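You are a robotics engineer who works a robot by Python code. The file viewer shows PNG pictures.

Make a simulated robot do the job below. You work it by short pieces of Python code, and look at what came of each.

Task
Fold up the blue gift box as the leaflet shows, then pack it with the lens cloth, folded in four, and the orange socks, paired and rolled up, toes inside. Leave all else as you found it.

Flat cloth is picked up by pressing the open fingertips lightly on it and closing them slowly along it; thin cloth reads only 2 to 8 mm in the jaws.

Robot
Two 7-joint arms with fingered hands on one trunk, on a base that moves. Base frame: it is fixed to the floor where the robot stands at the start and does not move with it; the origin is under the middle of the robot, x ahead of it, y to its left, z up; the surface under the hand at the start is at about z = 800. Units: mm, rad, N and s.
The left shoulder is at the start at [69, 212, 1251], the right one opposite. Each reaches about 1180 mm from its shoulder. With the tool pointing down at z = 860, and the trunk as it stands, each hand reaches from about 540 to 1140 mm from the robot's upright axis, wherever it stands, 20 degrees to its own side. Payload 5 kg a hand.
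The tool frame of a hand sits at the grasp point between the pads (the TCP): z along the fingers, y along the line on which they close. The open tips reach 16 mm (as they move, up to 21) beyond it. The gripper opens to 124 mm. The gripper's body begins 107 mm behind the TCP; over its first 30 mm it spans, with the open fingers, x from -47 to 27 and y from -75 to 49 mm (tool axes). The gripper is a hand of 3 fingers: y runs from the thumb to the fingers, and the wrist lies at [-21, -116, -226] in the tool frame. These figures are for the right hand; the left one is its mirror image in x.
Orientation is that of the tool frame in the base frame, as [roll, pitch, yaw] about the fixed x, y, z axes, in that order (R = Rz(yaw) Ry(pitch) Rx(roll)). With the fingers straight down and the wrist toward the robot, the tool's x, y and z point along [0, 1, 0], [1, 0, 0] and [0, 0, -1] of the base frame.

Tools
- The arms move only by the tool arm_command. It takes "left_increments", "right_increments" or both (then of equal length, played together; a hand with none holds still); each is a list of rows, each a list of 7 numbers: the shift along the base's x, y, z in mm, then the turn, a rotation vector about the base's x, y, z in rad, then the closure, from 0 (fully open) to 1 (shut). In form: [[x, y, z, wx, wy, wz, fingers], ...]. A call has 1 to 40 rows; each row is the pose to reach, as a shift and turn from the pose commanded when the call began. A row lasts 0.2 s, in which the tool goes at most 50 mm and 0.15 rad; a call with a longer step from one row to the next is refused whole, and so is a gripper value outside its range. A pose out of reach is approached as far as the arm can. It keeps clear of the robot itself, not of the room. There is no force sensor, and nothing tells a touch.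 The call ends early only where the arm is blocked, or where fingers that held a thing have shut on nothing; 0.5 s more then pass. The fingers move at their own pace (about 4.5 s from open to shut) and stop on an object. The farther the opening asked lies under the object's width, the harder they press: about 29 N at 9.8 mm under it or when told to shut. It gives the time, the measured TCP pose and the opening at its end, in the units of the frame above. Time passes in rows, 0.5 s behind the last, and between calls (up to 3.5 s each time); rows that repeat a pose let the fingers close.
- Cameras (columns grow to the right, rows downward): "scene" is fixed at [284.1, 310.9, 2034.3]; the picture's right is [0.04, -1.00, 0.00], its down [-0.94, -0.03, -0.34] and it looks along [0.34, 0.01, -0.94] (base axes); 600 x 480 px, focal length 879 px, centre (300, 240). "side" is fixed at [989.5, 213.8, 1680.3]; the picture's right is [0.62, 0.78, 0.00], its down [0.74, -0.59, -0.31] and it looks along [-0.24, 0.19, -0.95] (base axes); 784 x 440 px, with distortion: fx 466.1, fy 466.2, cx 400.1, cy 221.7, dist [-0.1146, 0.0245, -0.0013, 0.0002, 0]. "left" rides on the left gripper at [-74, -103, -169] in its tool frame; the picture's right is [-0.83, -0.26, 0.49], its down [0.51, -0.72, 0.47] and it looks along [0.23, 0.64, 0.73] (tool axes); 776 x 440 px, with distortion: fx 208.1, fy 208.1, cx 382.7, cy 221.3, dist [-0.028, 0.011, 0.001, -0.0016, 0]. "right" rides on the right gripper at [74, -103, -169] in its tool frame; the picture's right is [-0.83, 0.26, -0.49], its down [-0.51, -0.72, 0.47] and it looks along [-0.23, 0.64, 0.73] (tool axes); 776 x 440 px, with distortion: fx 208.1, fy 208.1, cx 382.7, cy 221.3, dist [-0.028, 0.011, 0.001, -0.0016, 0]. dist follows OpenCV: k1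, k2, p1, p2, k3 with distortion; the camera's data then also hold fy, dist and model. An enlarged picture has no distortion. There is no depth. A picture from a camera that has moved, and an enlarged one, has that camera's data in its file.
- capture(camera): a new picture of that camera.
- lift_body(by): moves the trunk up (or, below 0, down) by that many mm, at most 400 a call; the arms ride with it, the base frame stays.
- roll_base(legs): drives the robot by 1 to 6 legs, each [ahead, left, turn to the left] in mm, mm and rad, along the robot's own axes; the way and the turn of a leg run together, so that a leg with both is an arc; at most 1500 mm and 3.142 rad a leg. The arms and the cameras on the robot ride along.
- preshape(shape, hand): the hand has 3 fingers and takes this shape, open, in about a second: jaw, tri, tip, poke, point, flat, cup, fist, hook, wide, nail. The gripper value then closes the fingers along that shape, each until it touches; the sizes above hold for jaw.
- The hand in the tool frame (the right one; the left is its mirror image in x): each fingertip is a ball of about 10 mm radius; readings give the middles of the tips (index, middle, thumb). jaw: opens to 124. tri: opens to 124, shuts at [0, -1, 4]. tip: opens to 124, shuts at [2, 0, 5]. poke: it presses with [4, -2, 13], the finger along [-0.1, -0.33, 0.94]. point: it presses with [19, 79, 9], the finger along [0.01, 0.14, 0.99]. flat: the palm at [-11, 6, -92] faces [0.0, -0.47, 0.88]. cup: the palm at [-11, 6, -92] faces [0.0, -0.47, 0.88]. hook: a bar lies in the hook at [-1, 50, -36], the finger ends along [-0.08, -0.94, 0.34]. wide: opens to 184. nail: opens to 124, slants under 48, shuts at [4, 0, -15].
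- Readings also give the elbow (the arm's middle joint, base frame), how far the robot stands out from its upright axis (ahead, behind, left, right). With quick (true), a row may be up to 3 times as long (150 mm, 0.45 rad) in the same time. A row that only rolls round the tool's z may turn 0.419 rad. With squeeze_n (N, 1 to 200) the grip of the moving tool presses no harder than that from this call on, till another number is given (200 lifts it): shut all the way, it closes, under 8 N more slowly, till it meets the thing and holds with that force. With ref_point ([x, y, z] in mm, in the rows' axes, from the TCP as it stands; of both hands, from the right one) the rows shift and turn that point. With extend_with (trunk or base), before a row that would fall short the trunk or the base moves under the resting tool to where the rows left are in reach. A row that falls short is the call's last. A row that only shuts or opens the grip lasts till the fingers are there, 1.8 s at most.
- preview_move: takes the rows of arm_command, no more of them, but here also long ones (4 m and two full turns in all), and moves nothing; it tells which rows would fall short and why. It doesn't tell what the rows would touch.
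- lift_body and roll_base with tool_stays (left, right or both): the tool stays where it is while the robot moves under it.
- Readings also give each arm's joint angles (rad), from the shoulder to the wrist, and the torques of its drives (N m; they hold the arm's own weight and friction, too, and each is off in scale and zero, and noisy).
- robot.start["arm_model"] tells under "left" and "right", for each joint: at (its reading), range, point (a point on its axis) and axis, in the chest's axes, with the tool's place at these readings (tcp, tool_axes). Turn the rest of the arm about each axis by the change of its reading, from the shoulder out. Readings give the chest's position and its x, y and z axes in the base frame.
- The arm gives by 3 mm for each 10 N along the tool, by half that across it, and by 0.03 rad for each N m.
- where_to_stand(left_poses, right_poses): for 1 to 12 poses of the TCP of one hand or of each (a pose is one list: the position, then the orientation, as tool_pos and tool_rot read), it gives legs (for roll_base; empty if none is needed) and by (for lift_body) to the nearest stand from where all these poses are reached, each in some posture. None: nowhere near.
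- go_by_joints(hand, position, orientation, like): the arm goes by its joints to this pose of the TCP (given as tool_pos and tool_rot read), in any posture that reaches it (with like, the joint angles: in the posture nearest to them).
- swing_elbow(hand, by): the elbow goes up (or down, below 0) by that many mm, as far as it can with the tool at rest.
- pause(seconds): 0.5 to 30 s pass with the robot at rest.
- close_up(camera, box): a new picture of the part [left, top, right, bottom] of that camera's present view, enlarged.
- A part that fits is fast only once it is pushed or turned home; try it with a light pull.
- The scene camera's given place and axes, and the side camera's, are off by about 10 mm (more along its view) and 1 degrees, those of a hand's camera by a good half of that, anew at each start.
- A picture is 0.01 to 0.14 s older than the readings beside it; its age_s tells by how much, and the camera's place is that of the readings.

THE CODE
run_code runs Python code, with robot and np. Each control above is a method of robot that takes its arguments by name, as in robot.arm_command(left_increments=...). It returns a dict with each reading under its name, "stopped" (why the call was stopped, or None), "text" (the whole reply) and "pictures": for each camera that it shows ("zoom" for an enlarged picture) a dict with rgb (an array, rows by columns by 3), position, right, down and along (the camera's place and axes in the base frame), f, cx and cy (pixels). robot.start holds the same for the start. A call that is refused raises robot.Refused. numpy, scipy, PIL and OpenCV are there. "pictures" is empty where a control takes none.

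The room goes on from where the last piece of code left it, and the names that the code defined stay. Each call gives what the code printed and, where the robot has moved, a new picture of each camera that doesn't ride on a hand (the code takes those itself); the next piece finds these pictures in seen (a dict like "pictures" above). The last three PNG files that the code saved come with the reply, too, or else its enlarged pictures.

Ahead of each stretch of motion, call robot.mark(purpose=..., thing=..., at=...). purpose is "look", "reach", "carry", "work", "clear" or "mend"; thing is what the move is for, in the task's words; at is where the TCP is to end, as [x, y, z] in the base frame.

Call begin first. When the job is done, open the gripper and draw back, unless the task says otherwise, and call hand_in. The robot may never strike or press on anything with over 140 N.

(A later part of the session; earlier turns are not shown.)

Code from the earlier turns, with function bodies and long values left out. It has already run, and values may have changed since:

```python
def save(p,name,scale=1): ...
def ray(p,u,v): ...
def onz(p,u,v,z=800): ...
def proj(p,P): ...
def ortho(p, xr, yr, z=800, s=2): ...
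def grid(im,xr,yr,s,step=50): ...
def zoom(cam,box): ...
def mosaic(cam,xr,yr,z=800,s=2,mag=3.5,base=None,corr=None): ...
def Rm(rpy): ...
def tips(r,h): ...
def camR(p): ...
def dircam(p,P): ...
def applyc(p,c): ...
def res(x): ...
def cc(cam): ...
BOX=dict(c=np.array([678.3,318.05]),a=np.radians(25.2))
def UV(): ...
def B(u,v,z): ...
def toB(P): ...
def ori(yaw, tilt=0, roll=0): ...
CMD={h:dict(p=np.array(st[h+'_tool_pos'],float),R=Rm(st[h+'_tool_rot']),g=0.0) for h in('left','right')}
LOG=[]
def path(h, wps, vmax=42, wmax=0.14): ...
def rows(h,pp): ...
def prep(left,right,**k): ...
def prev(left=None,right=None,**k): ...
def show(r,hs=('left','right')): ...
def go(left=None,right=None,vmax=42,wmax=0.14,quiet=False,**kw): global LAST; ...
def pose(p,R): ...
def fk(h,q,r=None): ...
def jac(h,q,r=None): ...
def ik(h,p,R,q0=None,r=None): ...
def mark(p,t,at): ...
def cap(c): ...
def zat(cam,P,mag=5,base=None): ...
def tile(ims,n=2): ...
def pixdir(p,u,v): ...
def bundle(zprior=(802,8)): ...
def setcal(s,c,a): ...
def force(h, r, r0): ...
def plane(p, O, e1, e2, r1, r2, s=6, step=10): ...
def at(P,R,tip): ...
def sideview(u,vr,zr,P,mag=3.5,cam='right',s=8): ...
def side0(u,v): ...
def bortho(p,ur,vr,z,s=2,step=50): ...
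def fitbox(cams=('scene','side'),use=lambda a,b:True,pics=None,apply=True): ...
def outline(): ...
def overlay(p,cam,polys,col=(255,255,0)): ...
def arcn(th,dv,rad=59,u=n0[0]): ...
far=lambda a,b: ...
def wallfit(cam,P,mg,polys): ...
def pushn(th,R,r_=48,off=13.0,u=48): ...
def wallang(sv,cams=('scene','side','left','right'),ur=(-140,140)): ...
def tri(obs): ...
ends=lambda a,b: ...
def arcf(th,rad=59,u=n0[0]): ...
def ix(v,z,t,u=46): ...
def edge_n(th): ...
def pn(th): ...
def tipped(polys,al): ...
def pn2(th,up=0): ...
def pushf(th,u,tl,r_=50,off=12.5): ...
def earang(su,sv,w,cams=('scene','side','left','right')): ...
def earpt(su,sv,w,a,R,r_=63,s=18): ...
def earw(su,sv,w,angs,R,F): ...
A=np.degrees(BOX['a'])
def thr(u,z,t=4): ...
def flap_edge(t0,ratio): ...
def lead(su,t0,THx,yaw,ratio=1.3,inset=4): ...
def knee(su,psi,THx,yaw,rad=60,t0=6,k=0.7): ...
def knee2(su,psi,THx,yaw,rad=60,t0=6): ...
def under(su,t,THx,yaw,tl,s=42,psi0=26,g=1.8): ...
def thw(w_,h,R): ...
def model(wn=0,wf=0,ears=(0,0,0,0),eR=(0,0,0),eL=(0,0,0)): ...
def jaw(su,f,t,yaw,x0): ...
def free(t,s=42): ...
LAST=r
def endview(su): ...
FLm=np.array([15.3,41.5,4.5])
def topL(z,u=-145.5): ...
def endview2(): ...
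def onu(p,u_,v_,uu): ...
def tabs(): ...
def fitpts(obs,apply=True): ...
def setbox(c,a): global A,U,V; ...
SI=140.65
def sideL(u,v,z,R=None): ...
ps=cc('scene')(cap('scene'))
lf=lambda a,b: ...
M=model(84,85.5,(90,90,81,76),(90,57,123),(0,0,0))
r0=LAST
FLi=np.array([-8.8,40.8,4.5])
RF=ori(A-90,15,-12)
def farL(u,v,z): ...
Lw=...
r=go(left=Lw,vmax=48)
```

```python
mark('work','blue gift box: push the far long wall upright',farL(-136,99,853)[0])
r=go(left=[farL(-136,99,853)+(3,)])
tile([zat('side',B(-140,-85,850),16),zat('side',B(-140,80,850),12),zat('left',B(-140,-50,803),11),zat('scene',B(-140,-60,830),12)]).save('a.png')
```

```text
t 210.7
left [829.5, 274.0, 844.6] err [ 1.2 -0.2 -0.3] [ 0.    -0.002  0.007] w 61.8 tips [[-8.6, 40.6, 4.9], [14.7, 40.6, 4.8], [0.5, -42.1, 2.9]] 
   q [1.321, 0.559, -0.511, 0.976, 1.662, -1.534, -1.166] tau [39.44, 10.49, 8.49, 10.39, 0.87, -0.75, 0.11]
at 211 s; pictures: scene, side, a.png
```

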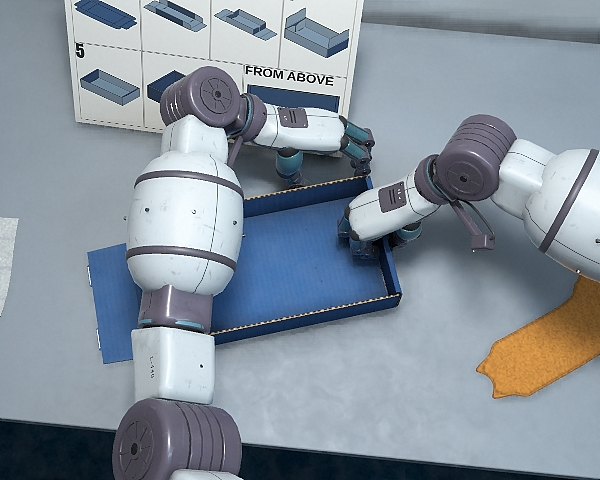

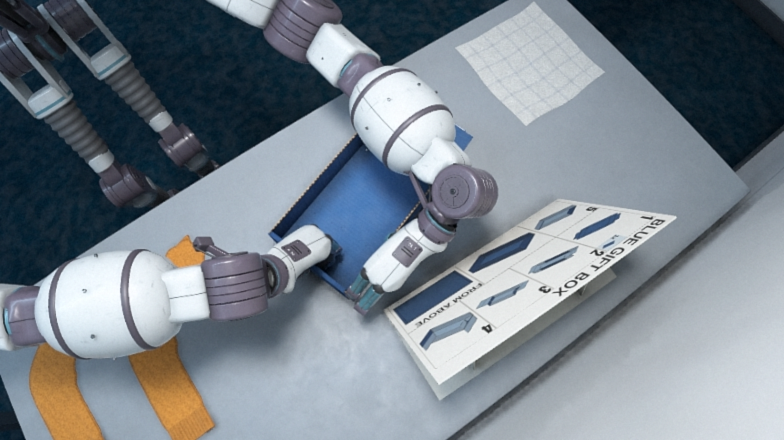

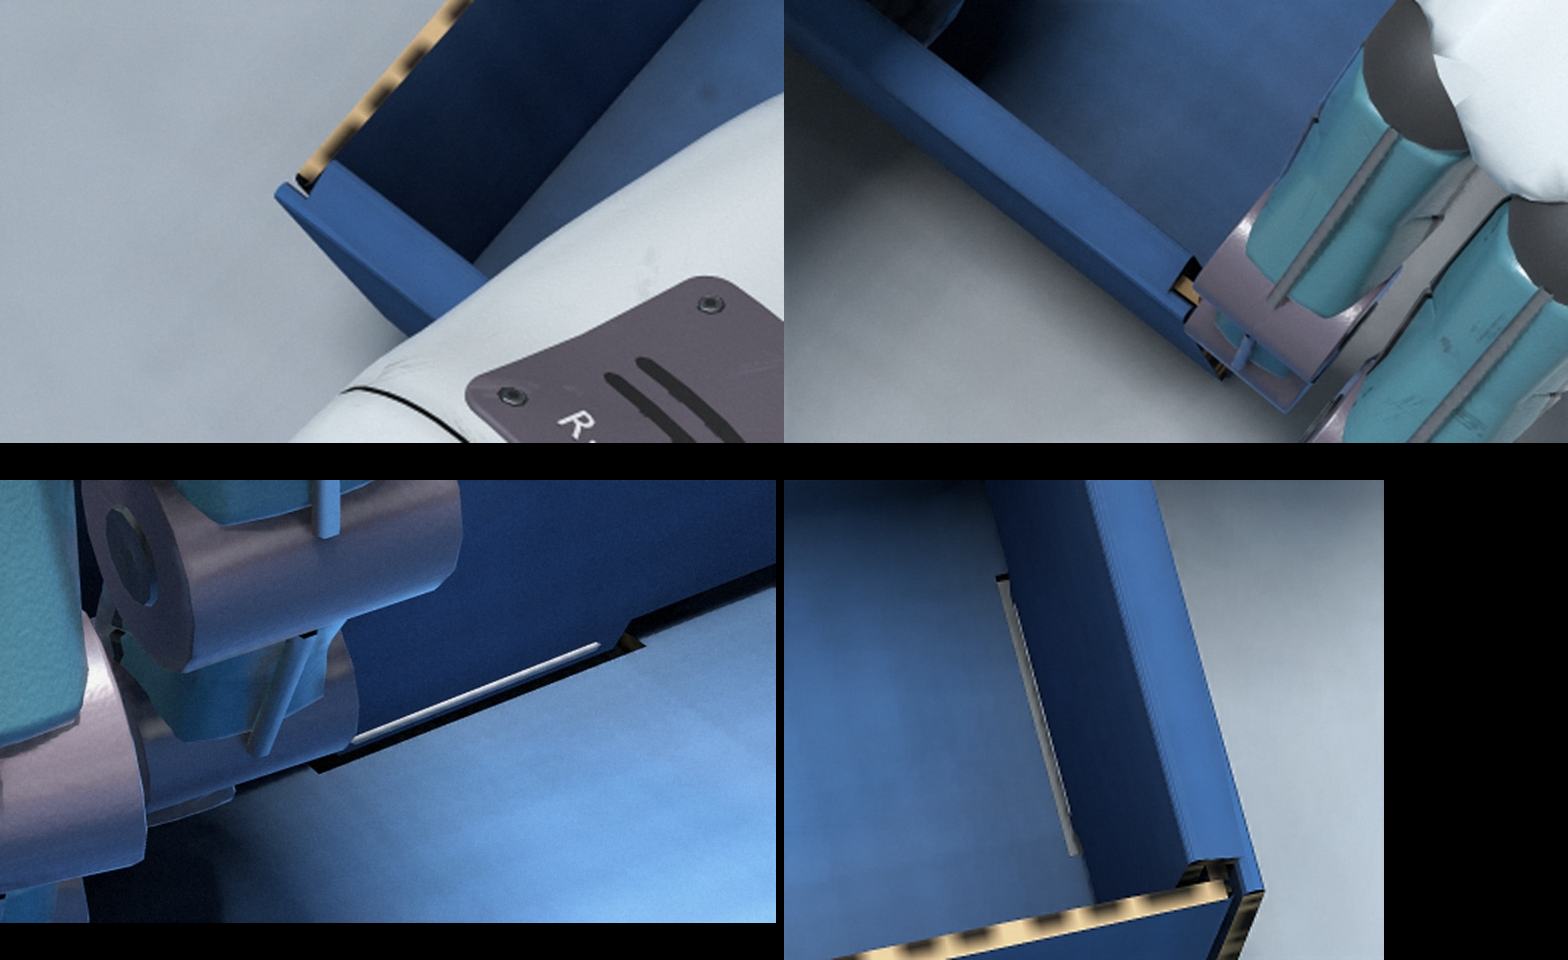

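```python
lf2=lambda a,b: min(a[0],b[0])>200 and max(abs(a[1]),abs(b[1]))<94
s_=zat('scene',B(-140,-49,802),14); 
tile([zat('scene',B(-135,92,850),14),zat('left',B(-140,92,850),7),s_,zat('side',B(0,92,850),6)]).save('a.png')
```

```text
at 211 s; pictures: a.png
```

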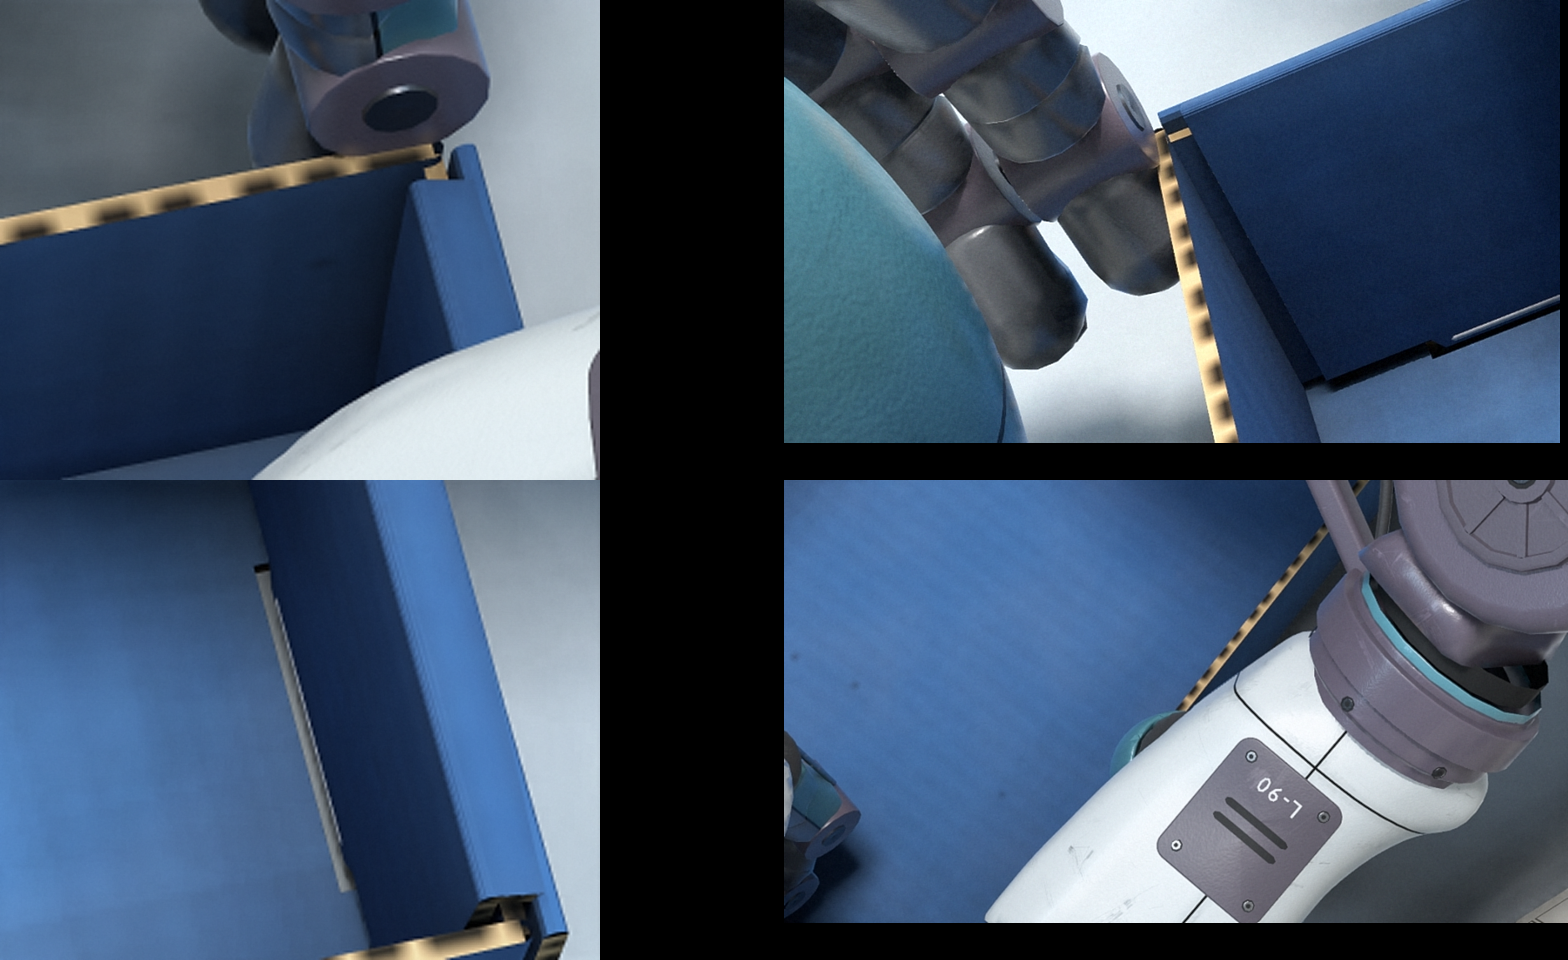

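```python
Lw=[farL(-133,95.5,853)+(2,)]
S=cc('scene')(s_); ps=cc('scene')(cap('scene'))
fitpts([(S,254,87,(-SI,-30.5,801.8)),(S,341,413,(-SI,-67.6,801.8)),(ps,87,252,(280.5,86.6,801.8)),(ps,104,365,(280.5,-86.6,801.8))])
RP=ori(A-90,25,-10)
print(toB(tips(LAST,'right')))
Lw+=[farL(-128,106,868)+(1,),farL(-120,104,905)+(1,),(at(B(-128,80,918),RP,FLm),RP,0.5,2),topL(895,-139.5)+(1,),topL(881,-139.5)+(1,),topL(862,-139.5)+(3,)]
mark('work','blue gift box: press the top of the right end wall down',topL(862,-139.5)[0])
r=go(left=Lw)
print(toB(tips(r,'left')))
tile([zat('left',B(-137,-52,803),13),zat('scene',B(-140,-60,830),12),zat('side',B(-140,80,850),12),zat('left',B(-140,60,868),12)]).save('a.png')
```

```text
fit [700.2 337.4] 14.45 res [[0.1, -0.2], [0.1, -0.2], [-0.9, -0.4], [0.7, 0.8]]
[[-137.312  -11.307  821.318]
 [-136.93    14.431  818.771]
 [-159.784   -8.395  824.919]]
t 213.4
left [779.7, 255.3, 860.5] err [ 0.9 -0.2  9.6] [-0.022 -0.017  0.001] w 65.0 tips [[-8.9, 41.1, 4.7], [15.3, 44.7, 3.7], [0.5, -42.1, 2.9]] 
   q [1.143, 0.618, -0.401, 1.196, 1.824, -1.471, -1.19] tau [23.9, 13.48, 2.16, 4.14, -3.9, 0.16, -0.11]
[[-137.521   46.816  875.965]
 [-142.151   70.84   874.958]
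 [ -62.982   56.709  839.089]]
at 213 s; pictures: scene, side, a.png
```

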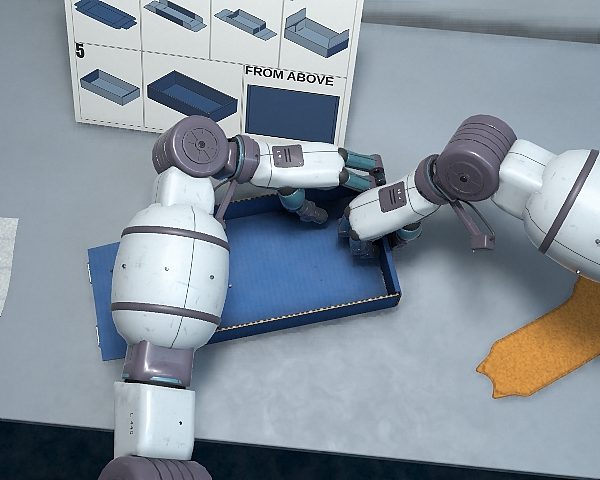

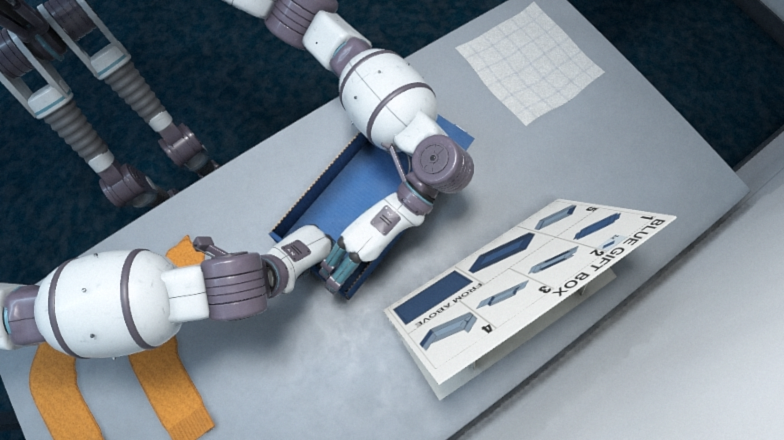

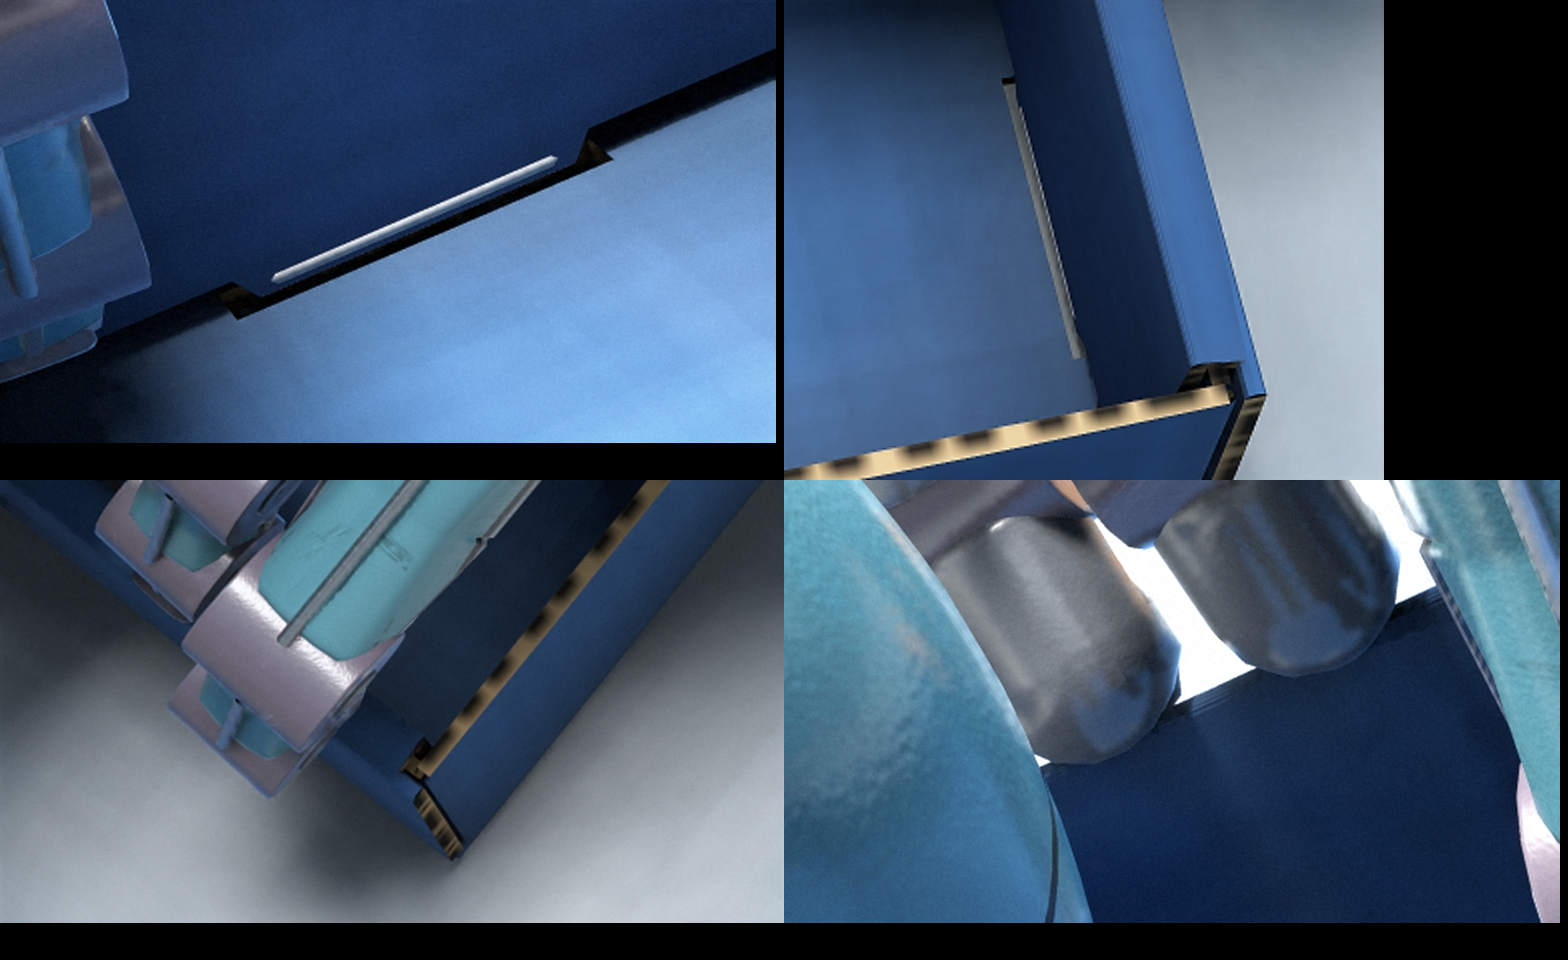

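```python
c=CMD['right']; T=np.array(LAST['right_tool_pos']); T[2]=822
r=go(left=[topL(851,-138)+(2,),topL(851,-138)+(2,)],right=[(T,c['R'],1.0,4)],squeeze_n=12)
print(toB(tips(r,'left')))
def tabs(): return tile([zat('left',B(-137,-52,803),13),zat('scene',B(-140,-60,830),12),zat('side',B(-140,80,850),12),zat('left',B(-140,60,868),12)])
tabs().save('a.png')
```

```text
t 214.7
left [779.2, 255.5, 859.4] err [ 0.8 -1.5 19.5] [-0.048 -0.04  -0.001] w 64.7 tips [[-8.4, 39.1, 4.9], [15.7, 44.9, 5.7], [0.5, -42.1, 2.9]] 
   q [1.133, 0.613, -0.386, 1.182, 1.841, -1.47, -1.225] tau [13.76, 15.04, -3.26, -1.19, -8.18, -0.77, -0.07]
right [734.3, 191.1, 825.2] err [-0.2  0.3  3.2] [ 0.006 -0.005  0.   ] w 12.5 tips [[8.8, 12.1, 3.5], [-15.0, 17.1, 5.0], [0.9, -11.0, 1.8]] 
   q [1.7, 0.187, -1.477, 1.253, 1.59, -1.056, -0.689] tau [42.6, -4.61, 14.45, 4.6, 0.76, 0.36, -0.06]
[[-135.074   46.544  874.669]
 [-142.544   70.171  873.66 ]
 [ -63.325   56.692  836.911]]
at 215 s; pictures: scene, side, a.png
```

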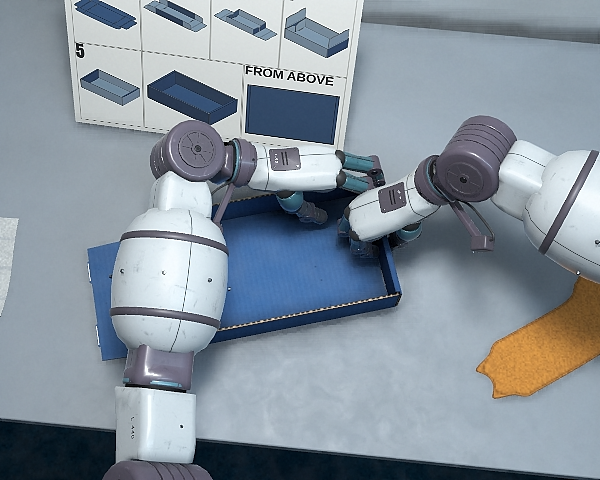

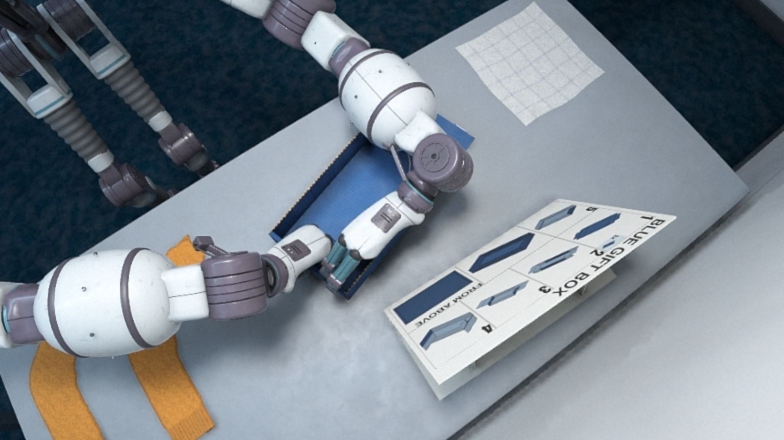

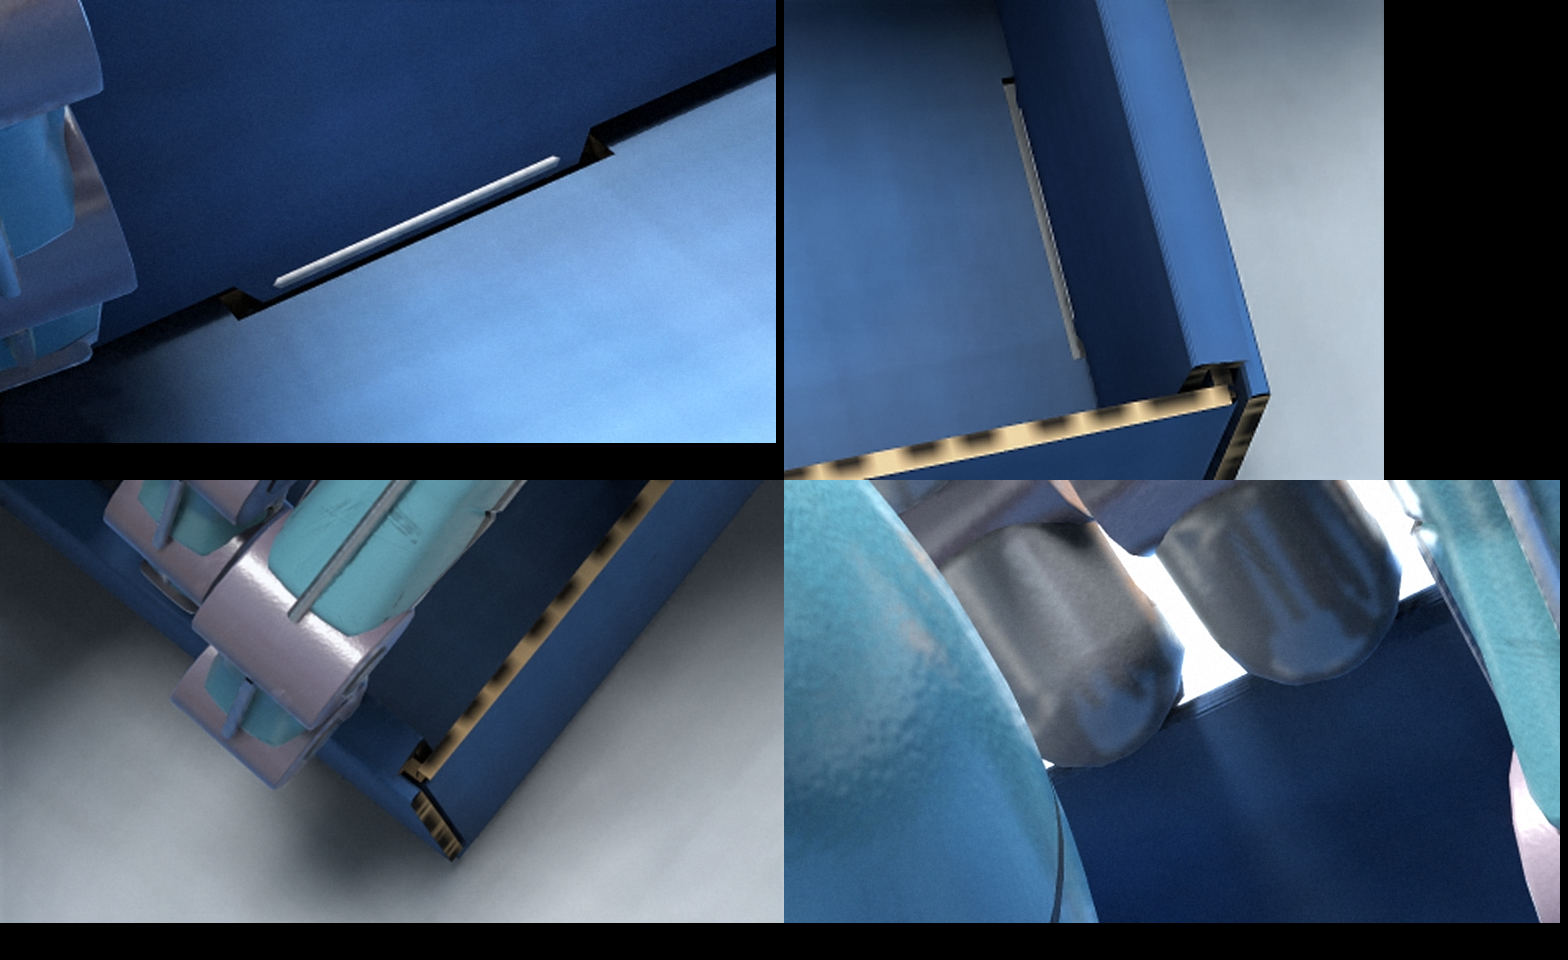

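```python
c=CMD['right']
r=go(left=[topL(836,-135)+(4,)],right=[(c['p'],c['R'],1.0,4)],squeeze_n=8)
print(toB(tips(r,'left')))
tabs().save('a.png')
```

```text
t 216.0
left [779.5, 258.2, 856.5] err [ 1.8 -1.7 31.6] [-0.08  -0.062 -0.003] w 66.4 tips [[-9.1, 42.6, 5.3], [14.7, 46.6, 5.4], [0.5, -42.1, 2.9]] 
   q [1.122, 0.604, -0.367, 1.161, 1.862, -1.473, -1.271] tau [-0.75, 17.2, -10.64, -8.66, -14.23, -1.6, -0.27]
right [733.5, 190.9, 824.8] err [-1.   0.1  2.8] [ 0.004 -0.007  0.001] w 13.6 tips [[7.7, 13.8, 3.4], [-15.1, 17.6, 4.9], [0.7, -10.6, 2.7]] 
   q [1.698, 0.187, -1.478, 1.25, 1.59, -1.056, -0.689] tau [43.81, -5.24, 14.77, 6.41, 1.19, 0.08, 0.18]
[[-135.087   46.403  874.461]
 [-140.696   69.866  873.781]
 [ -61.644   58.039  832.714]]
at 216 s; pictures: scene, side, a.png
```

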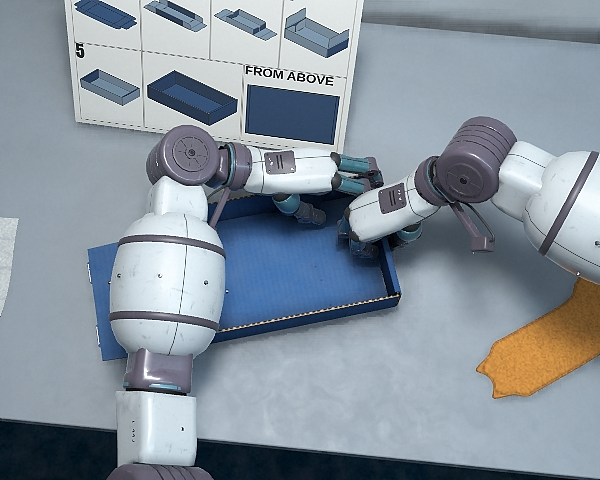

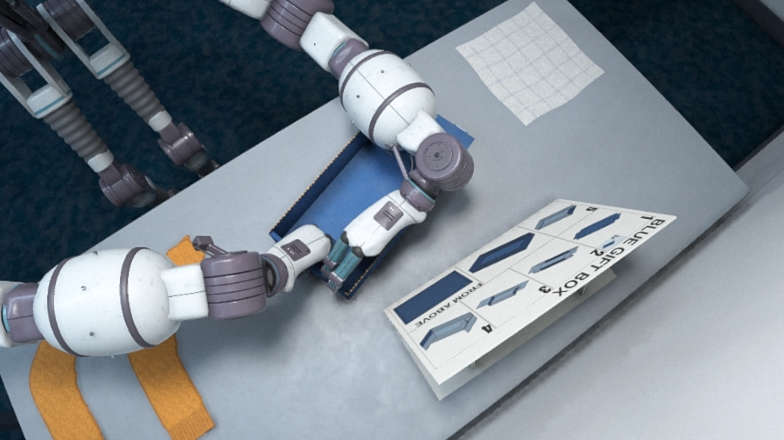

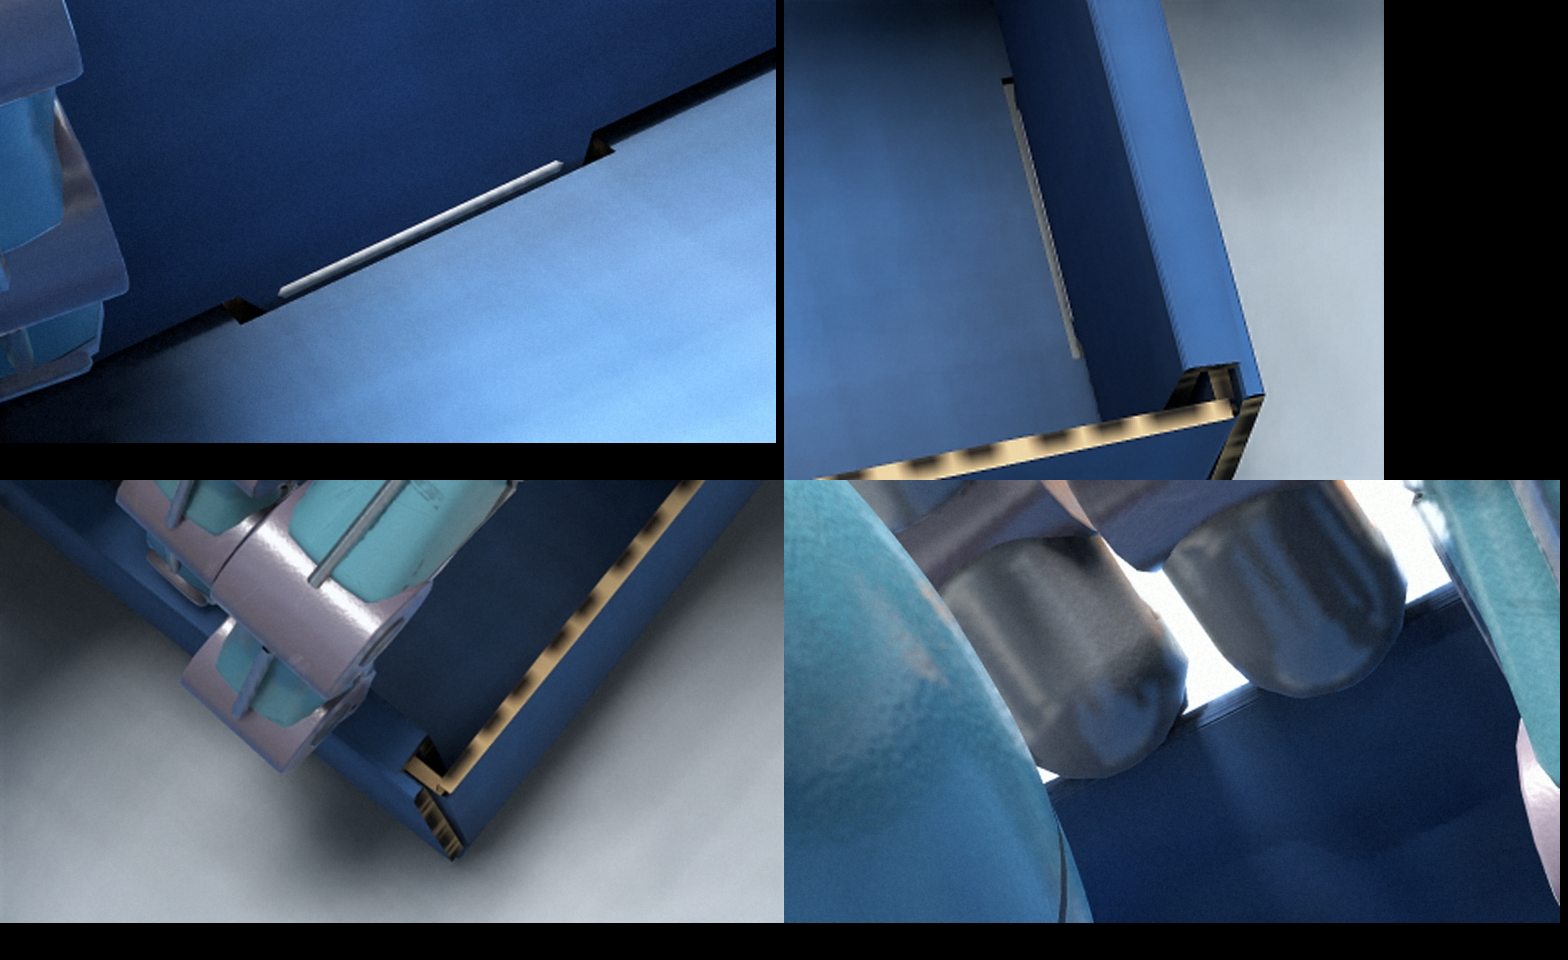

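```python
c=CMD['right']; T=np.array(LAST['right_tool_pos']); T[2]=826
r=go(right=[(T,c['R'],0.82,3)])
show(r,['left']); print(toB(tips(r,'left')),toB(tips(r,'right')))
tabs().save('a.png')
```

```text
t 217.8
right [734.0, 191.2, 826.2] err [0.5 0.3 0.2] [ 0.004 -0.005  0.   ] w 21.2 tips [[8.6, 18.5, 4.2], [-16.1, 20.6, 4.9], [-0.5, -20.8, 3.0]] 
   q [1.7, 0.185, -1.475, 1.248, 1.59, -1.061, -0.689] tau [45.58, -3.5, 16.67, 6.04, 0.97, 0.71, 0.06]
left [779.6, 257.2, 857.0] err [ 1.9 -2.7 32.1] [-0.079 -0.06  -0.006] w 65.2 tips [[-8.1, 40.3, 5.1], [15.7, 46.1, 5.2], [0.5, -42.1, 2.9]] 
   q [1.124, 0.604, -0.368, 1.159, 1.862, -1.475, -1.269] tau [-0.02, 18.37, -10.26, -9.57, -14.52, -1.89, -0.26]
[[-134.09    47.229  873.8  ]
 [-141.328   70.631  873.971]
 [ -62.589   57.955  833.288]] [[-130.83    -9.06   820.102]
 [-133.109   15.621  819.317]
 [-170.787   -6.855  825.327]]
at 218 s; pictures: scene, side, a.png
```

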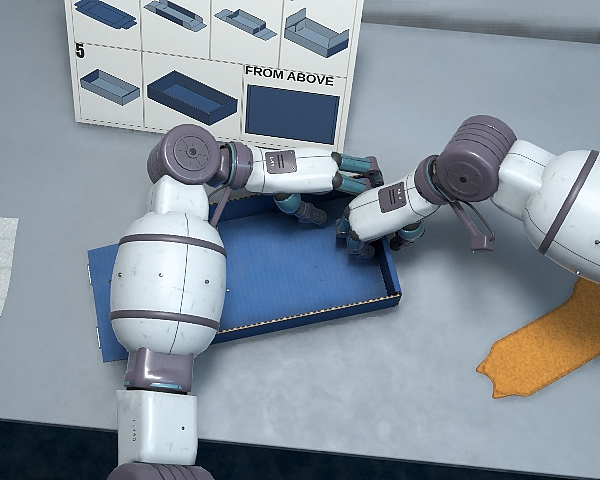

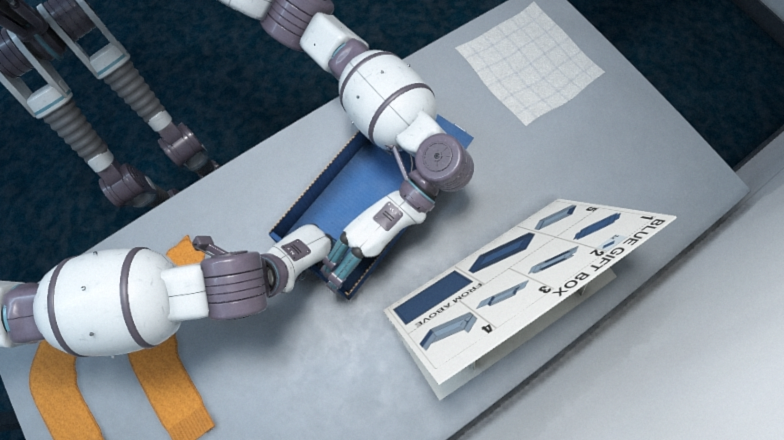

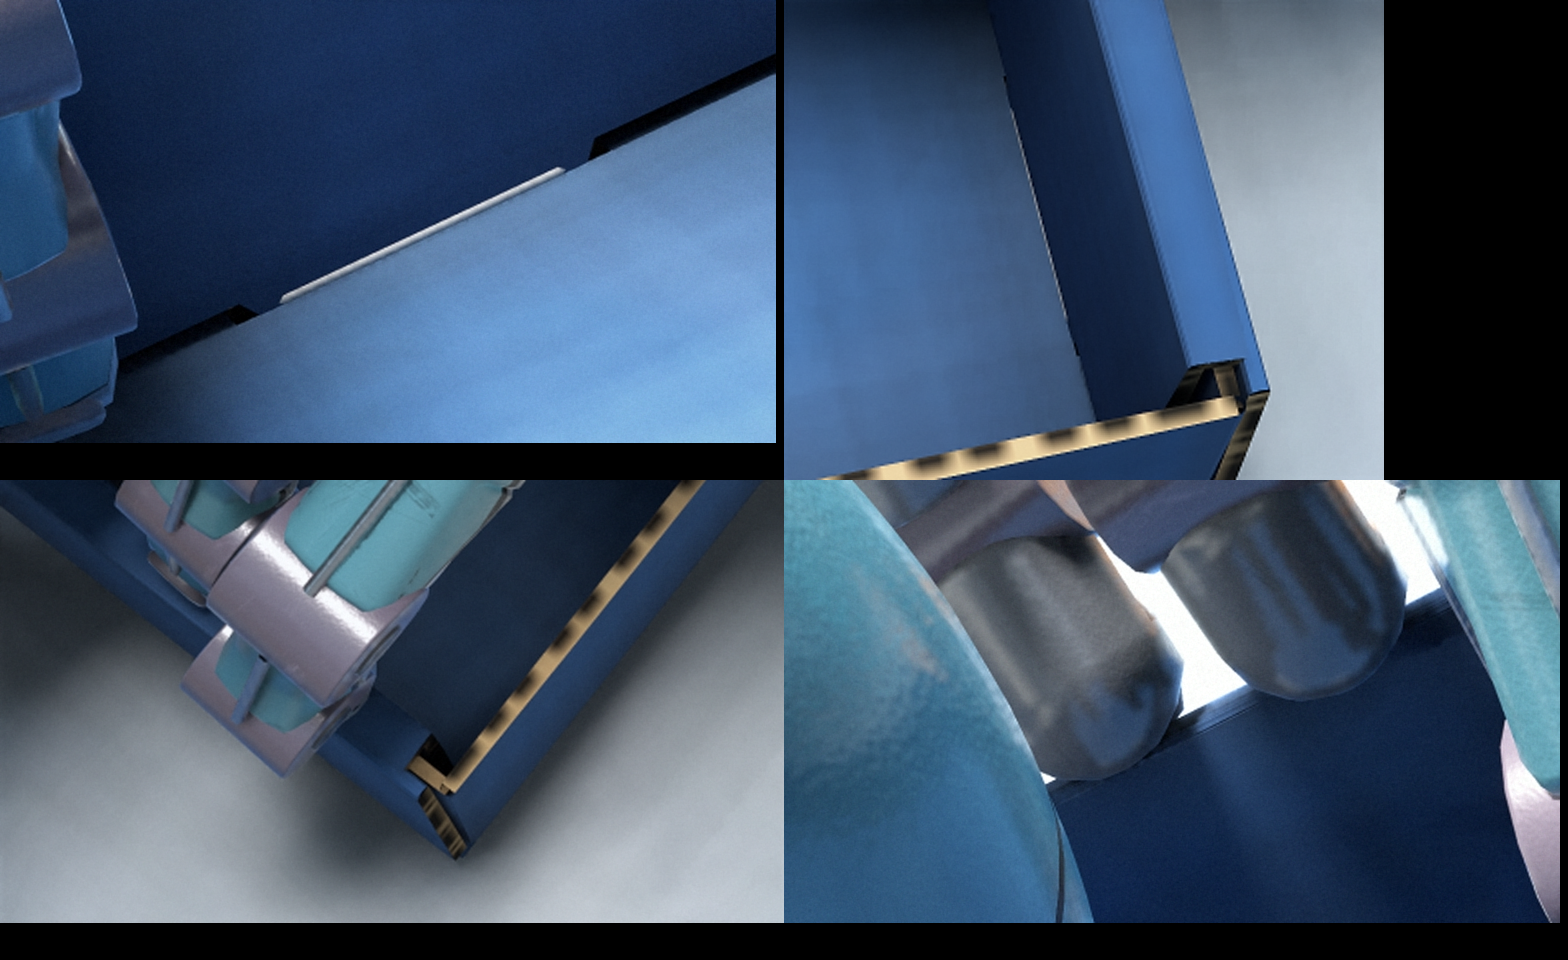

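```python
for i in range(-14,0):
    l=LOG[i]; print(l['clock'],l['left_tool_pos'],l['left_joint torques'],'| R',l['right_tool_pos'],l['right_joint torques'])
print(force('left',LOG[-1],LOG[-4]), force('left',LOG[-3],LOG[-4]),force('left',LOG[-2],LOG[-4]))
tile([zat('left',B(-137,-66,803),36),zat('left',B(-137,49,803),11)]).save('a.png')
```

```text
196.0 [767.5, 258.8, 863.6] [24.76, 19.78, 6.44, 6.06, -1.97, -0.97, 0.08] | R [735.9, 191.5, 830.8] [46.89, -2.02, 15.4, 4.61, 0.53, -0.23, 0.01]
197.1 [766.2, 261.0, 860.3] [14.19, 16.89, -1.25, 0.52, -5.77, -1.58, -0.11] | R [735.6, 191.7, 830.2] [36.19, -3.06, 7.75, 4.57, 0.11, -0.9, 0.02]
198.2 [766.4, 260.1, 860.9] [13.82, 17.02, -1.55, -0.3, -6.48, -1.67, -0.12] | R [734.6, 191.4, 827.8] [40.94, -2.71, 10.91, 4.67, 0.14, -0.27, 0.05]
199.3 [766.0, 262.0, 858.9] [5.68, 17.43, -5.92, -4.62, -9.4, -2.35, -0.21] | R [734.5, 191.1, 827.3] [42.89, -2.69, 11.71, 4.95, 0.52, -0.53, 0.02]
200.4 [766.1, 261.3, 858.8] [4.41, 19.72, -5.58, -5.54, -9.97, -2.82, -0.11] | R [736.8, 185.1, 827.3] [46.86, -0.9, 14.82, 3.62, 0.14, -0.54, 0.07]
202.5 [761.6, 268.6, 856.1] [24.08, 20.86, 6.28, 3.33, -3.29, -0.12, -0.5] | R [736.4, 190.8, 826.2] [48.21, -1.06, 15.11, 4.01, 0.53, -0.87, 0.11]
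204.9 [578.3, 235.0, 894.3] [16.78, 23.6, 11.19, 7.8, -0.31, 1.4, 0.15] | R [735.4, 191.1, 825.5] [44.8, -3.63, 16.39, 5.48, 0.83, 0.66, 0.03]
206.6 [615.4, 212.7, 842.3] [20.63, 22.76, 13.14, 8.49, -0.53, 2.14, 0.07] | R [735.9, 191.0, 825.7] [44.28, -4.78, 16.31, 6.72, 1.54, 0.08, 0.23]
209.7 [843.1, 278.0, 845.2] [42.77, 10.35, 8.22, 10.87, 0.7, 0.19, 0.1] | R [734.8, 190.9, 825.7] [45.01, -5.11, 16.64, 5.04, 0.98, 0.76, 0.04]
210.7 [829.5, 274.0, 844.6] [39.44, 10.49, 8.49, 10.39, 0.87, -0.75, 0.11] | R [734.0, 190.8, 825.6] [46.53, -3.66, 17.53, 4.17, 0.4, 1.03, -0.02]
213.4 [779.7, 255.3, 860.5] [23.9, 13.48, 2.16, 4.14, -3.9, 0.16, -0.11] | R [734.5, 190.8, 825.7] [45.19, -4.67, 15.9, 6.96, 1.69, 0.01, 0.19]
214.7 [779.2, 255.5, 859.4] [13.76, 15.04, -3.26, -1.19, -8.18, -0.77, -0.07] | R [734.3, 191.1, 825.2] [42.6, -4.61, 14.45, 4.6, 0.76, 0.36, -0.06]
216.0 [779.5, 258.2, 856.5] [-0.75, 17.2, -10.64, -8.66, -14.23, -1.6, -0.27] | R [733.5, 190.9, 824.8] [43.81, -5.24, 14.77, 6.41, 1.19, 0.08, 0.18]
217.8 [779.6, 257.2, 857.0] [-0.02, 18.37, -10.26, -9.57, -14.52, -1.89, -0.26] | R [734.0, 191.2, 826.2] [45.58, -3.5, 16.67, 6.04, 0.97, 0.71, 0.06]
[  2.938 -11.554  39.023] [ 1.407 -4.138 16.17 ] [ 2.079 -9.216 39.116]
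at 218 s; pictures: a.png
```

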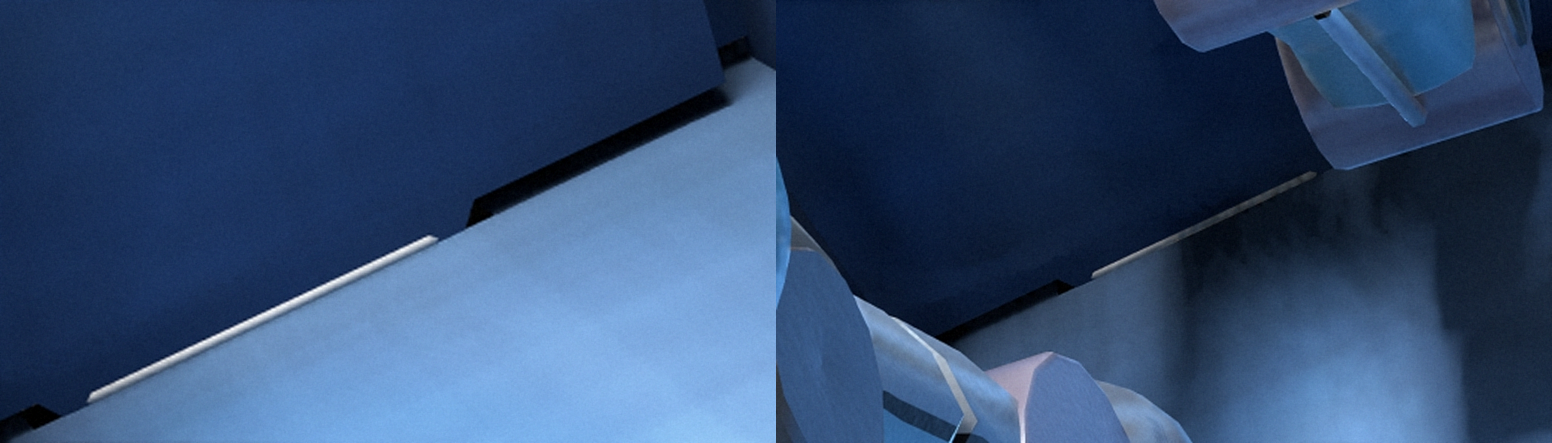

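```python
FR=np.array([-3.7,20.3,4.5]); RT=ori(A+90,0)
def topR(z,u=-145,v=-25): return (at(B(u,v,z),RT,FR),RT,0.82)
mark('work','blue gift box: press the top of the right end wall down with both hands',topR(856)[0])
r0=LAST
r=go(right=[topR(850,-130,-5)+(1,),topR(886,-131,-16)+(1,),topR(890,-143,-24)+(1,),topR(880,-145)+(1,),topR(868,-145)+(1,),topR(857,-145)+(2,)])
show(r,['left']); print(toB(tips(r,'left')),toB(tips(r,'right')),force('right',r,r0))
tabs().save('a.png')
```

```text
t 219.9
right [713.0, 172.6, 877.0] err [-0.6  2.4 15.5] [ 0.024  0.004 -0.001] w 24.4 tips [[9.3, 18.2, 3.0], [-15.3, 20.2, 4.6], [0.7, -21.4, 2.7]] 
   q [1.686, 0.257, -1.375, 1.328, 1.735, -1.138, -0.895] tau [26.66, 2.81, 0.96, 0.22, -2.85, -1.93, -0.58]
left [780.5, 255.5, 856.7] err [ 2.8 -4.4 31.8] [-0.072 -0.065 -0.001] w 65.0 tips [[-8.1, 40.3, 5.1], [14.6, 45.3, 4.4], [0.5, -42.1, 2.9]] 
   q [1.126, 0.604, -0.37, 1.164, 1.855, -1.466, -1.267] tau [-1.79, 21.78, -10.19, -8.96, -13.9, -3.92, 0.04]
[[-136.102   47.764  873.239]
 [-142.036   70.238  873.93 ]
 [ -64.327   58.369  833.183]] [[-144.516  -37.986  874.43 ]
 [-142.492  -13.381  872.929]
 [-184.116  -29.408  873.773]] [-1.01   4.16  30.249]
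at 220 s; pictures: scene, side, a.png
```

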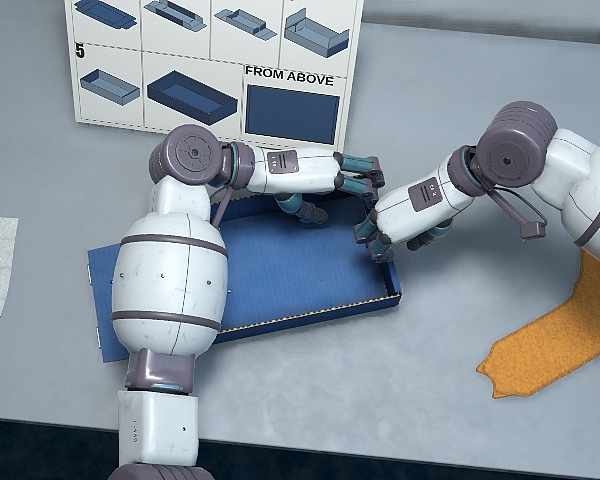

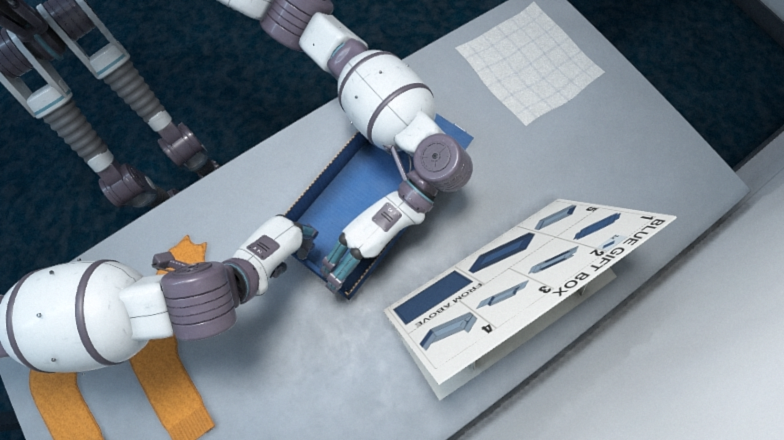

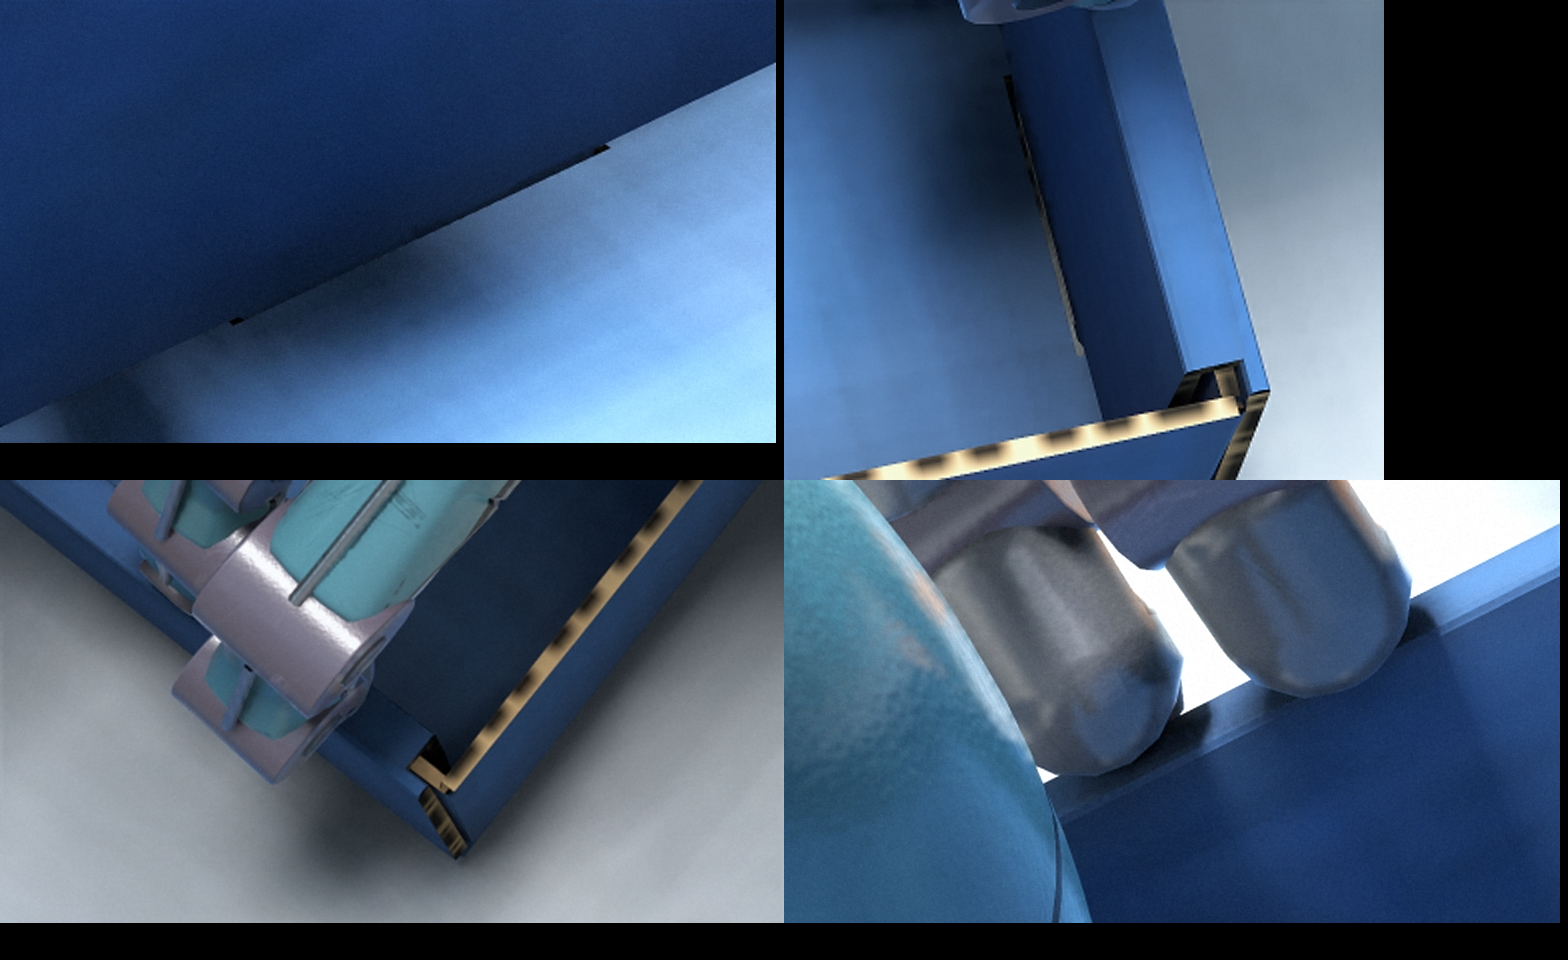

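```python
RH=ori(A+90,-1.5)
mark('clear','blue gift box: right end wall',B(60,20,950))
RL=ori(A-90,10)
r=go(left=[topL(872,-137)+(2,),topL(905,-132)+(1,),(B(-60,50,925),ori(A-90,20,-6),0.4,2),(B(60,20,950),RL,0.25,3)],
     right=[topR(880)+(2,),(topR(900)[0],RT,0.75,1),(B(-135,-18,905),RH,0.6,3),(B(-110,-10,900),RH,0.5,2)])
tile([zat('left',B(-140,0,830),3.5),zat('scene',B(-140,-60,830),12),zat('side',B(-140,80,850),12),zat('left',B(-140,49,803),16)]).save('a.png')
```

```text
t 223.1
left [704.5, 400.0, 950.2] err [-0.1 -0.5  0.2] [ 0.004  0.001 -0.003] w 92.8 tips [[-9.1, 55.9, 5.2], [15.2, 55.8, 4.5], [0.3, -56.7, 4.3]] 
   q [1.065, 0.942, -0.321, 1.532, 1.756, -1.506, -1.059] tau [29.47, 24.82, 13.03, 7.2, 0.53, 0.6, 0.08]
right [717.9, 228.5, 900.4] err [-0.   0.1  0.4] [ 0.    -0.002 -0.001] w 61.5 tips [[8.7, 40.4, 4.4], [-16.6, 41.2, 4.9], [-0.3, -41.8, 3.7]] 
   q [1.752, 0.15, -1.408, 1.267, 1.714, -1.15, -0.822] tau [46.63, -4.7, 16.88, 4.85, 1.28, 0.51, 0.11]
at 223 s; pictures: scene, side, a.png
```

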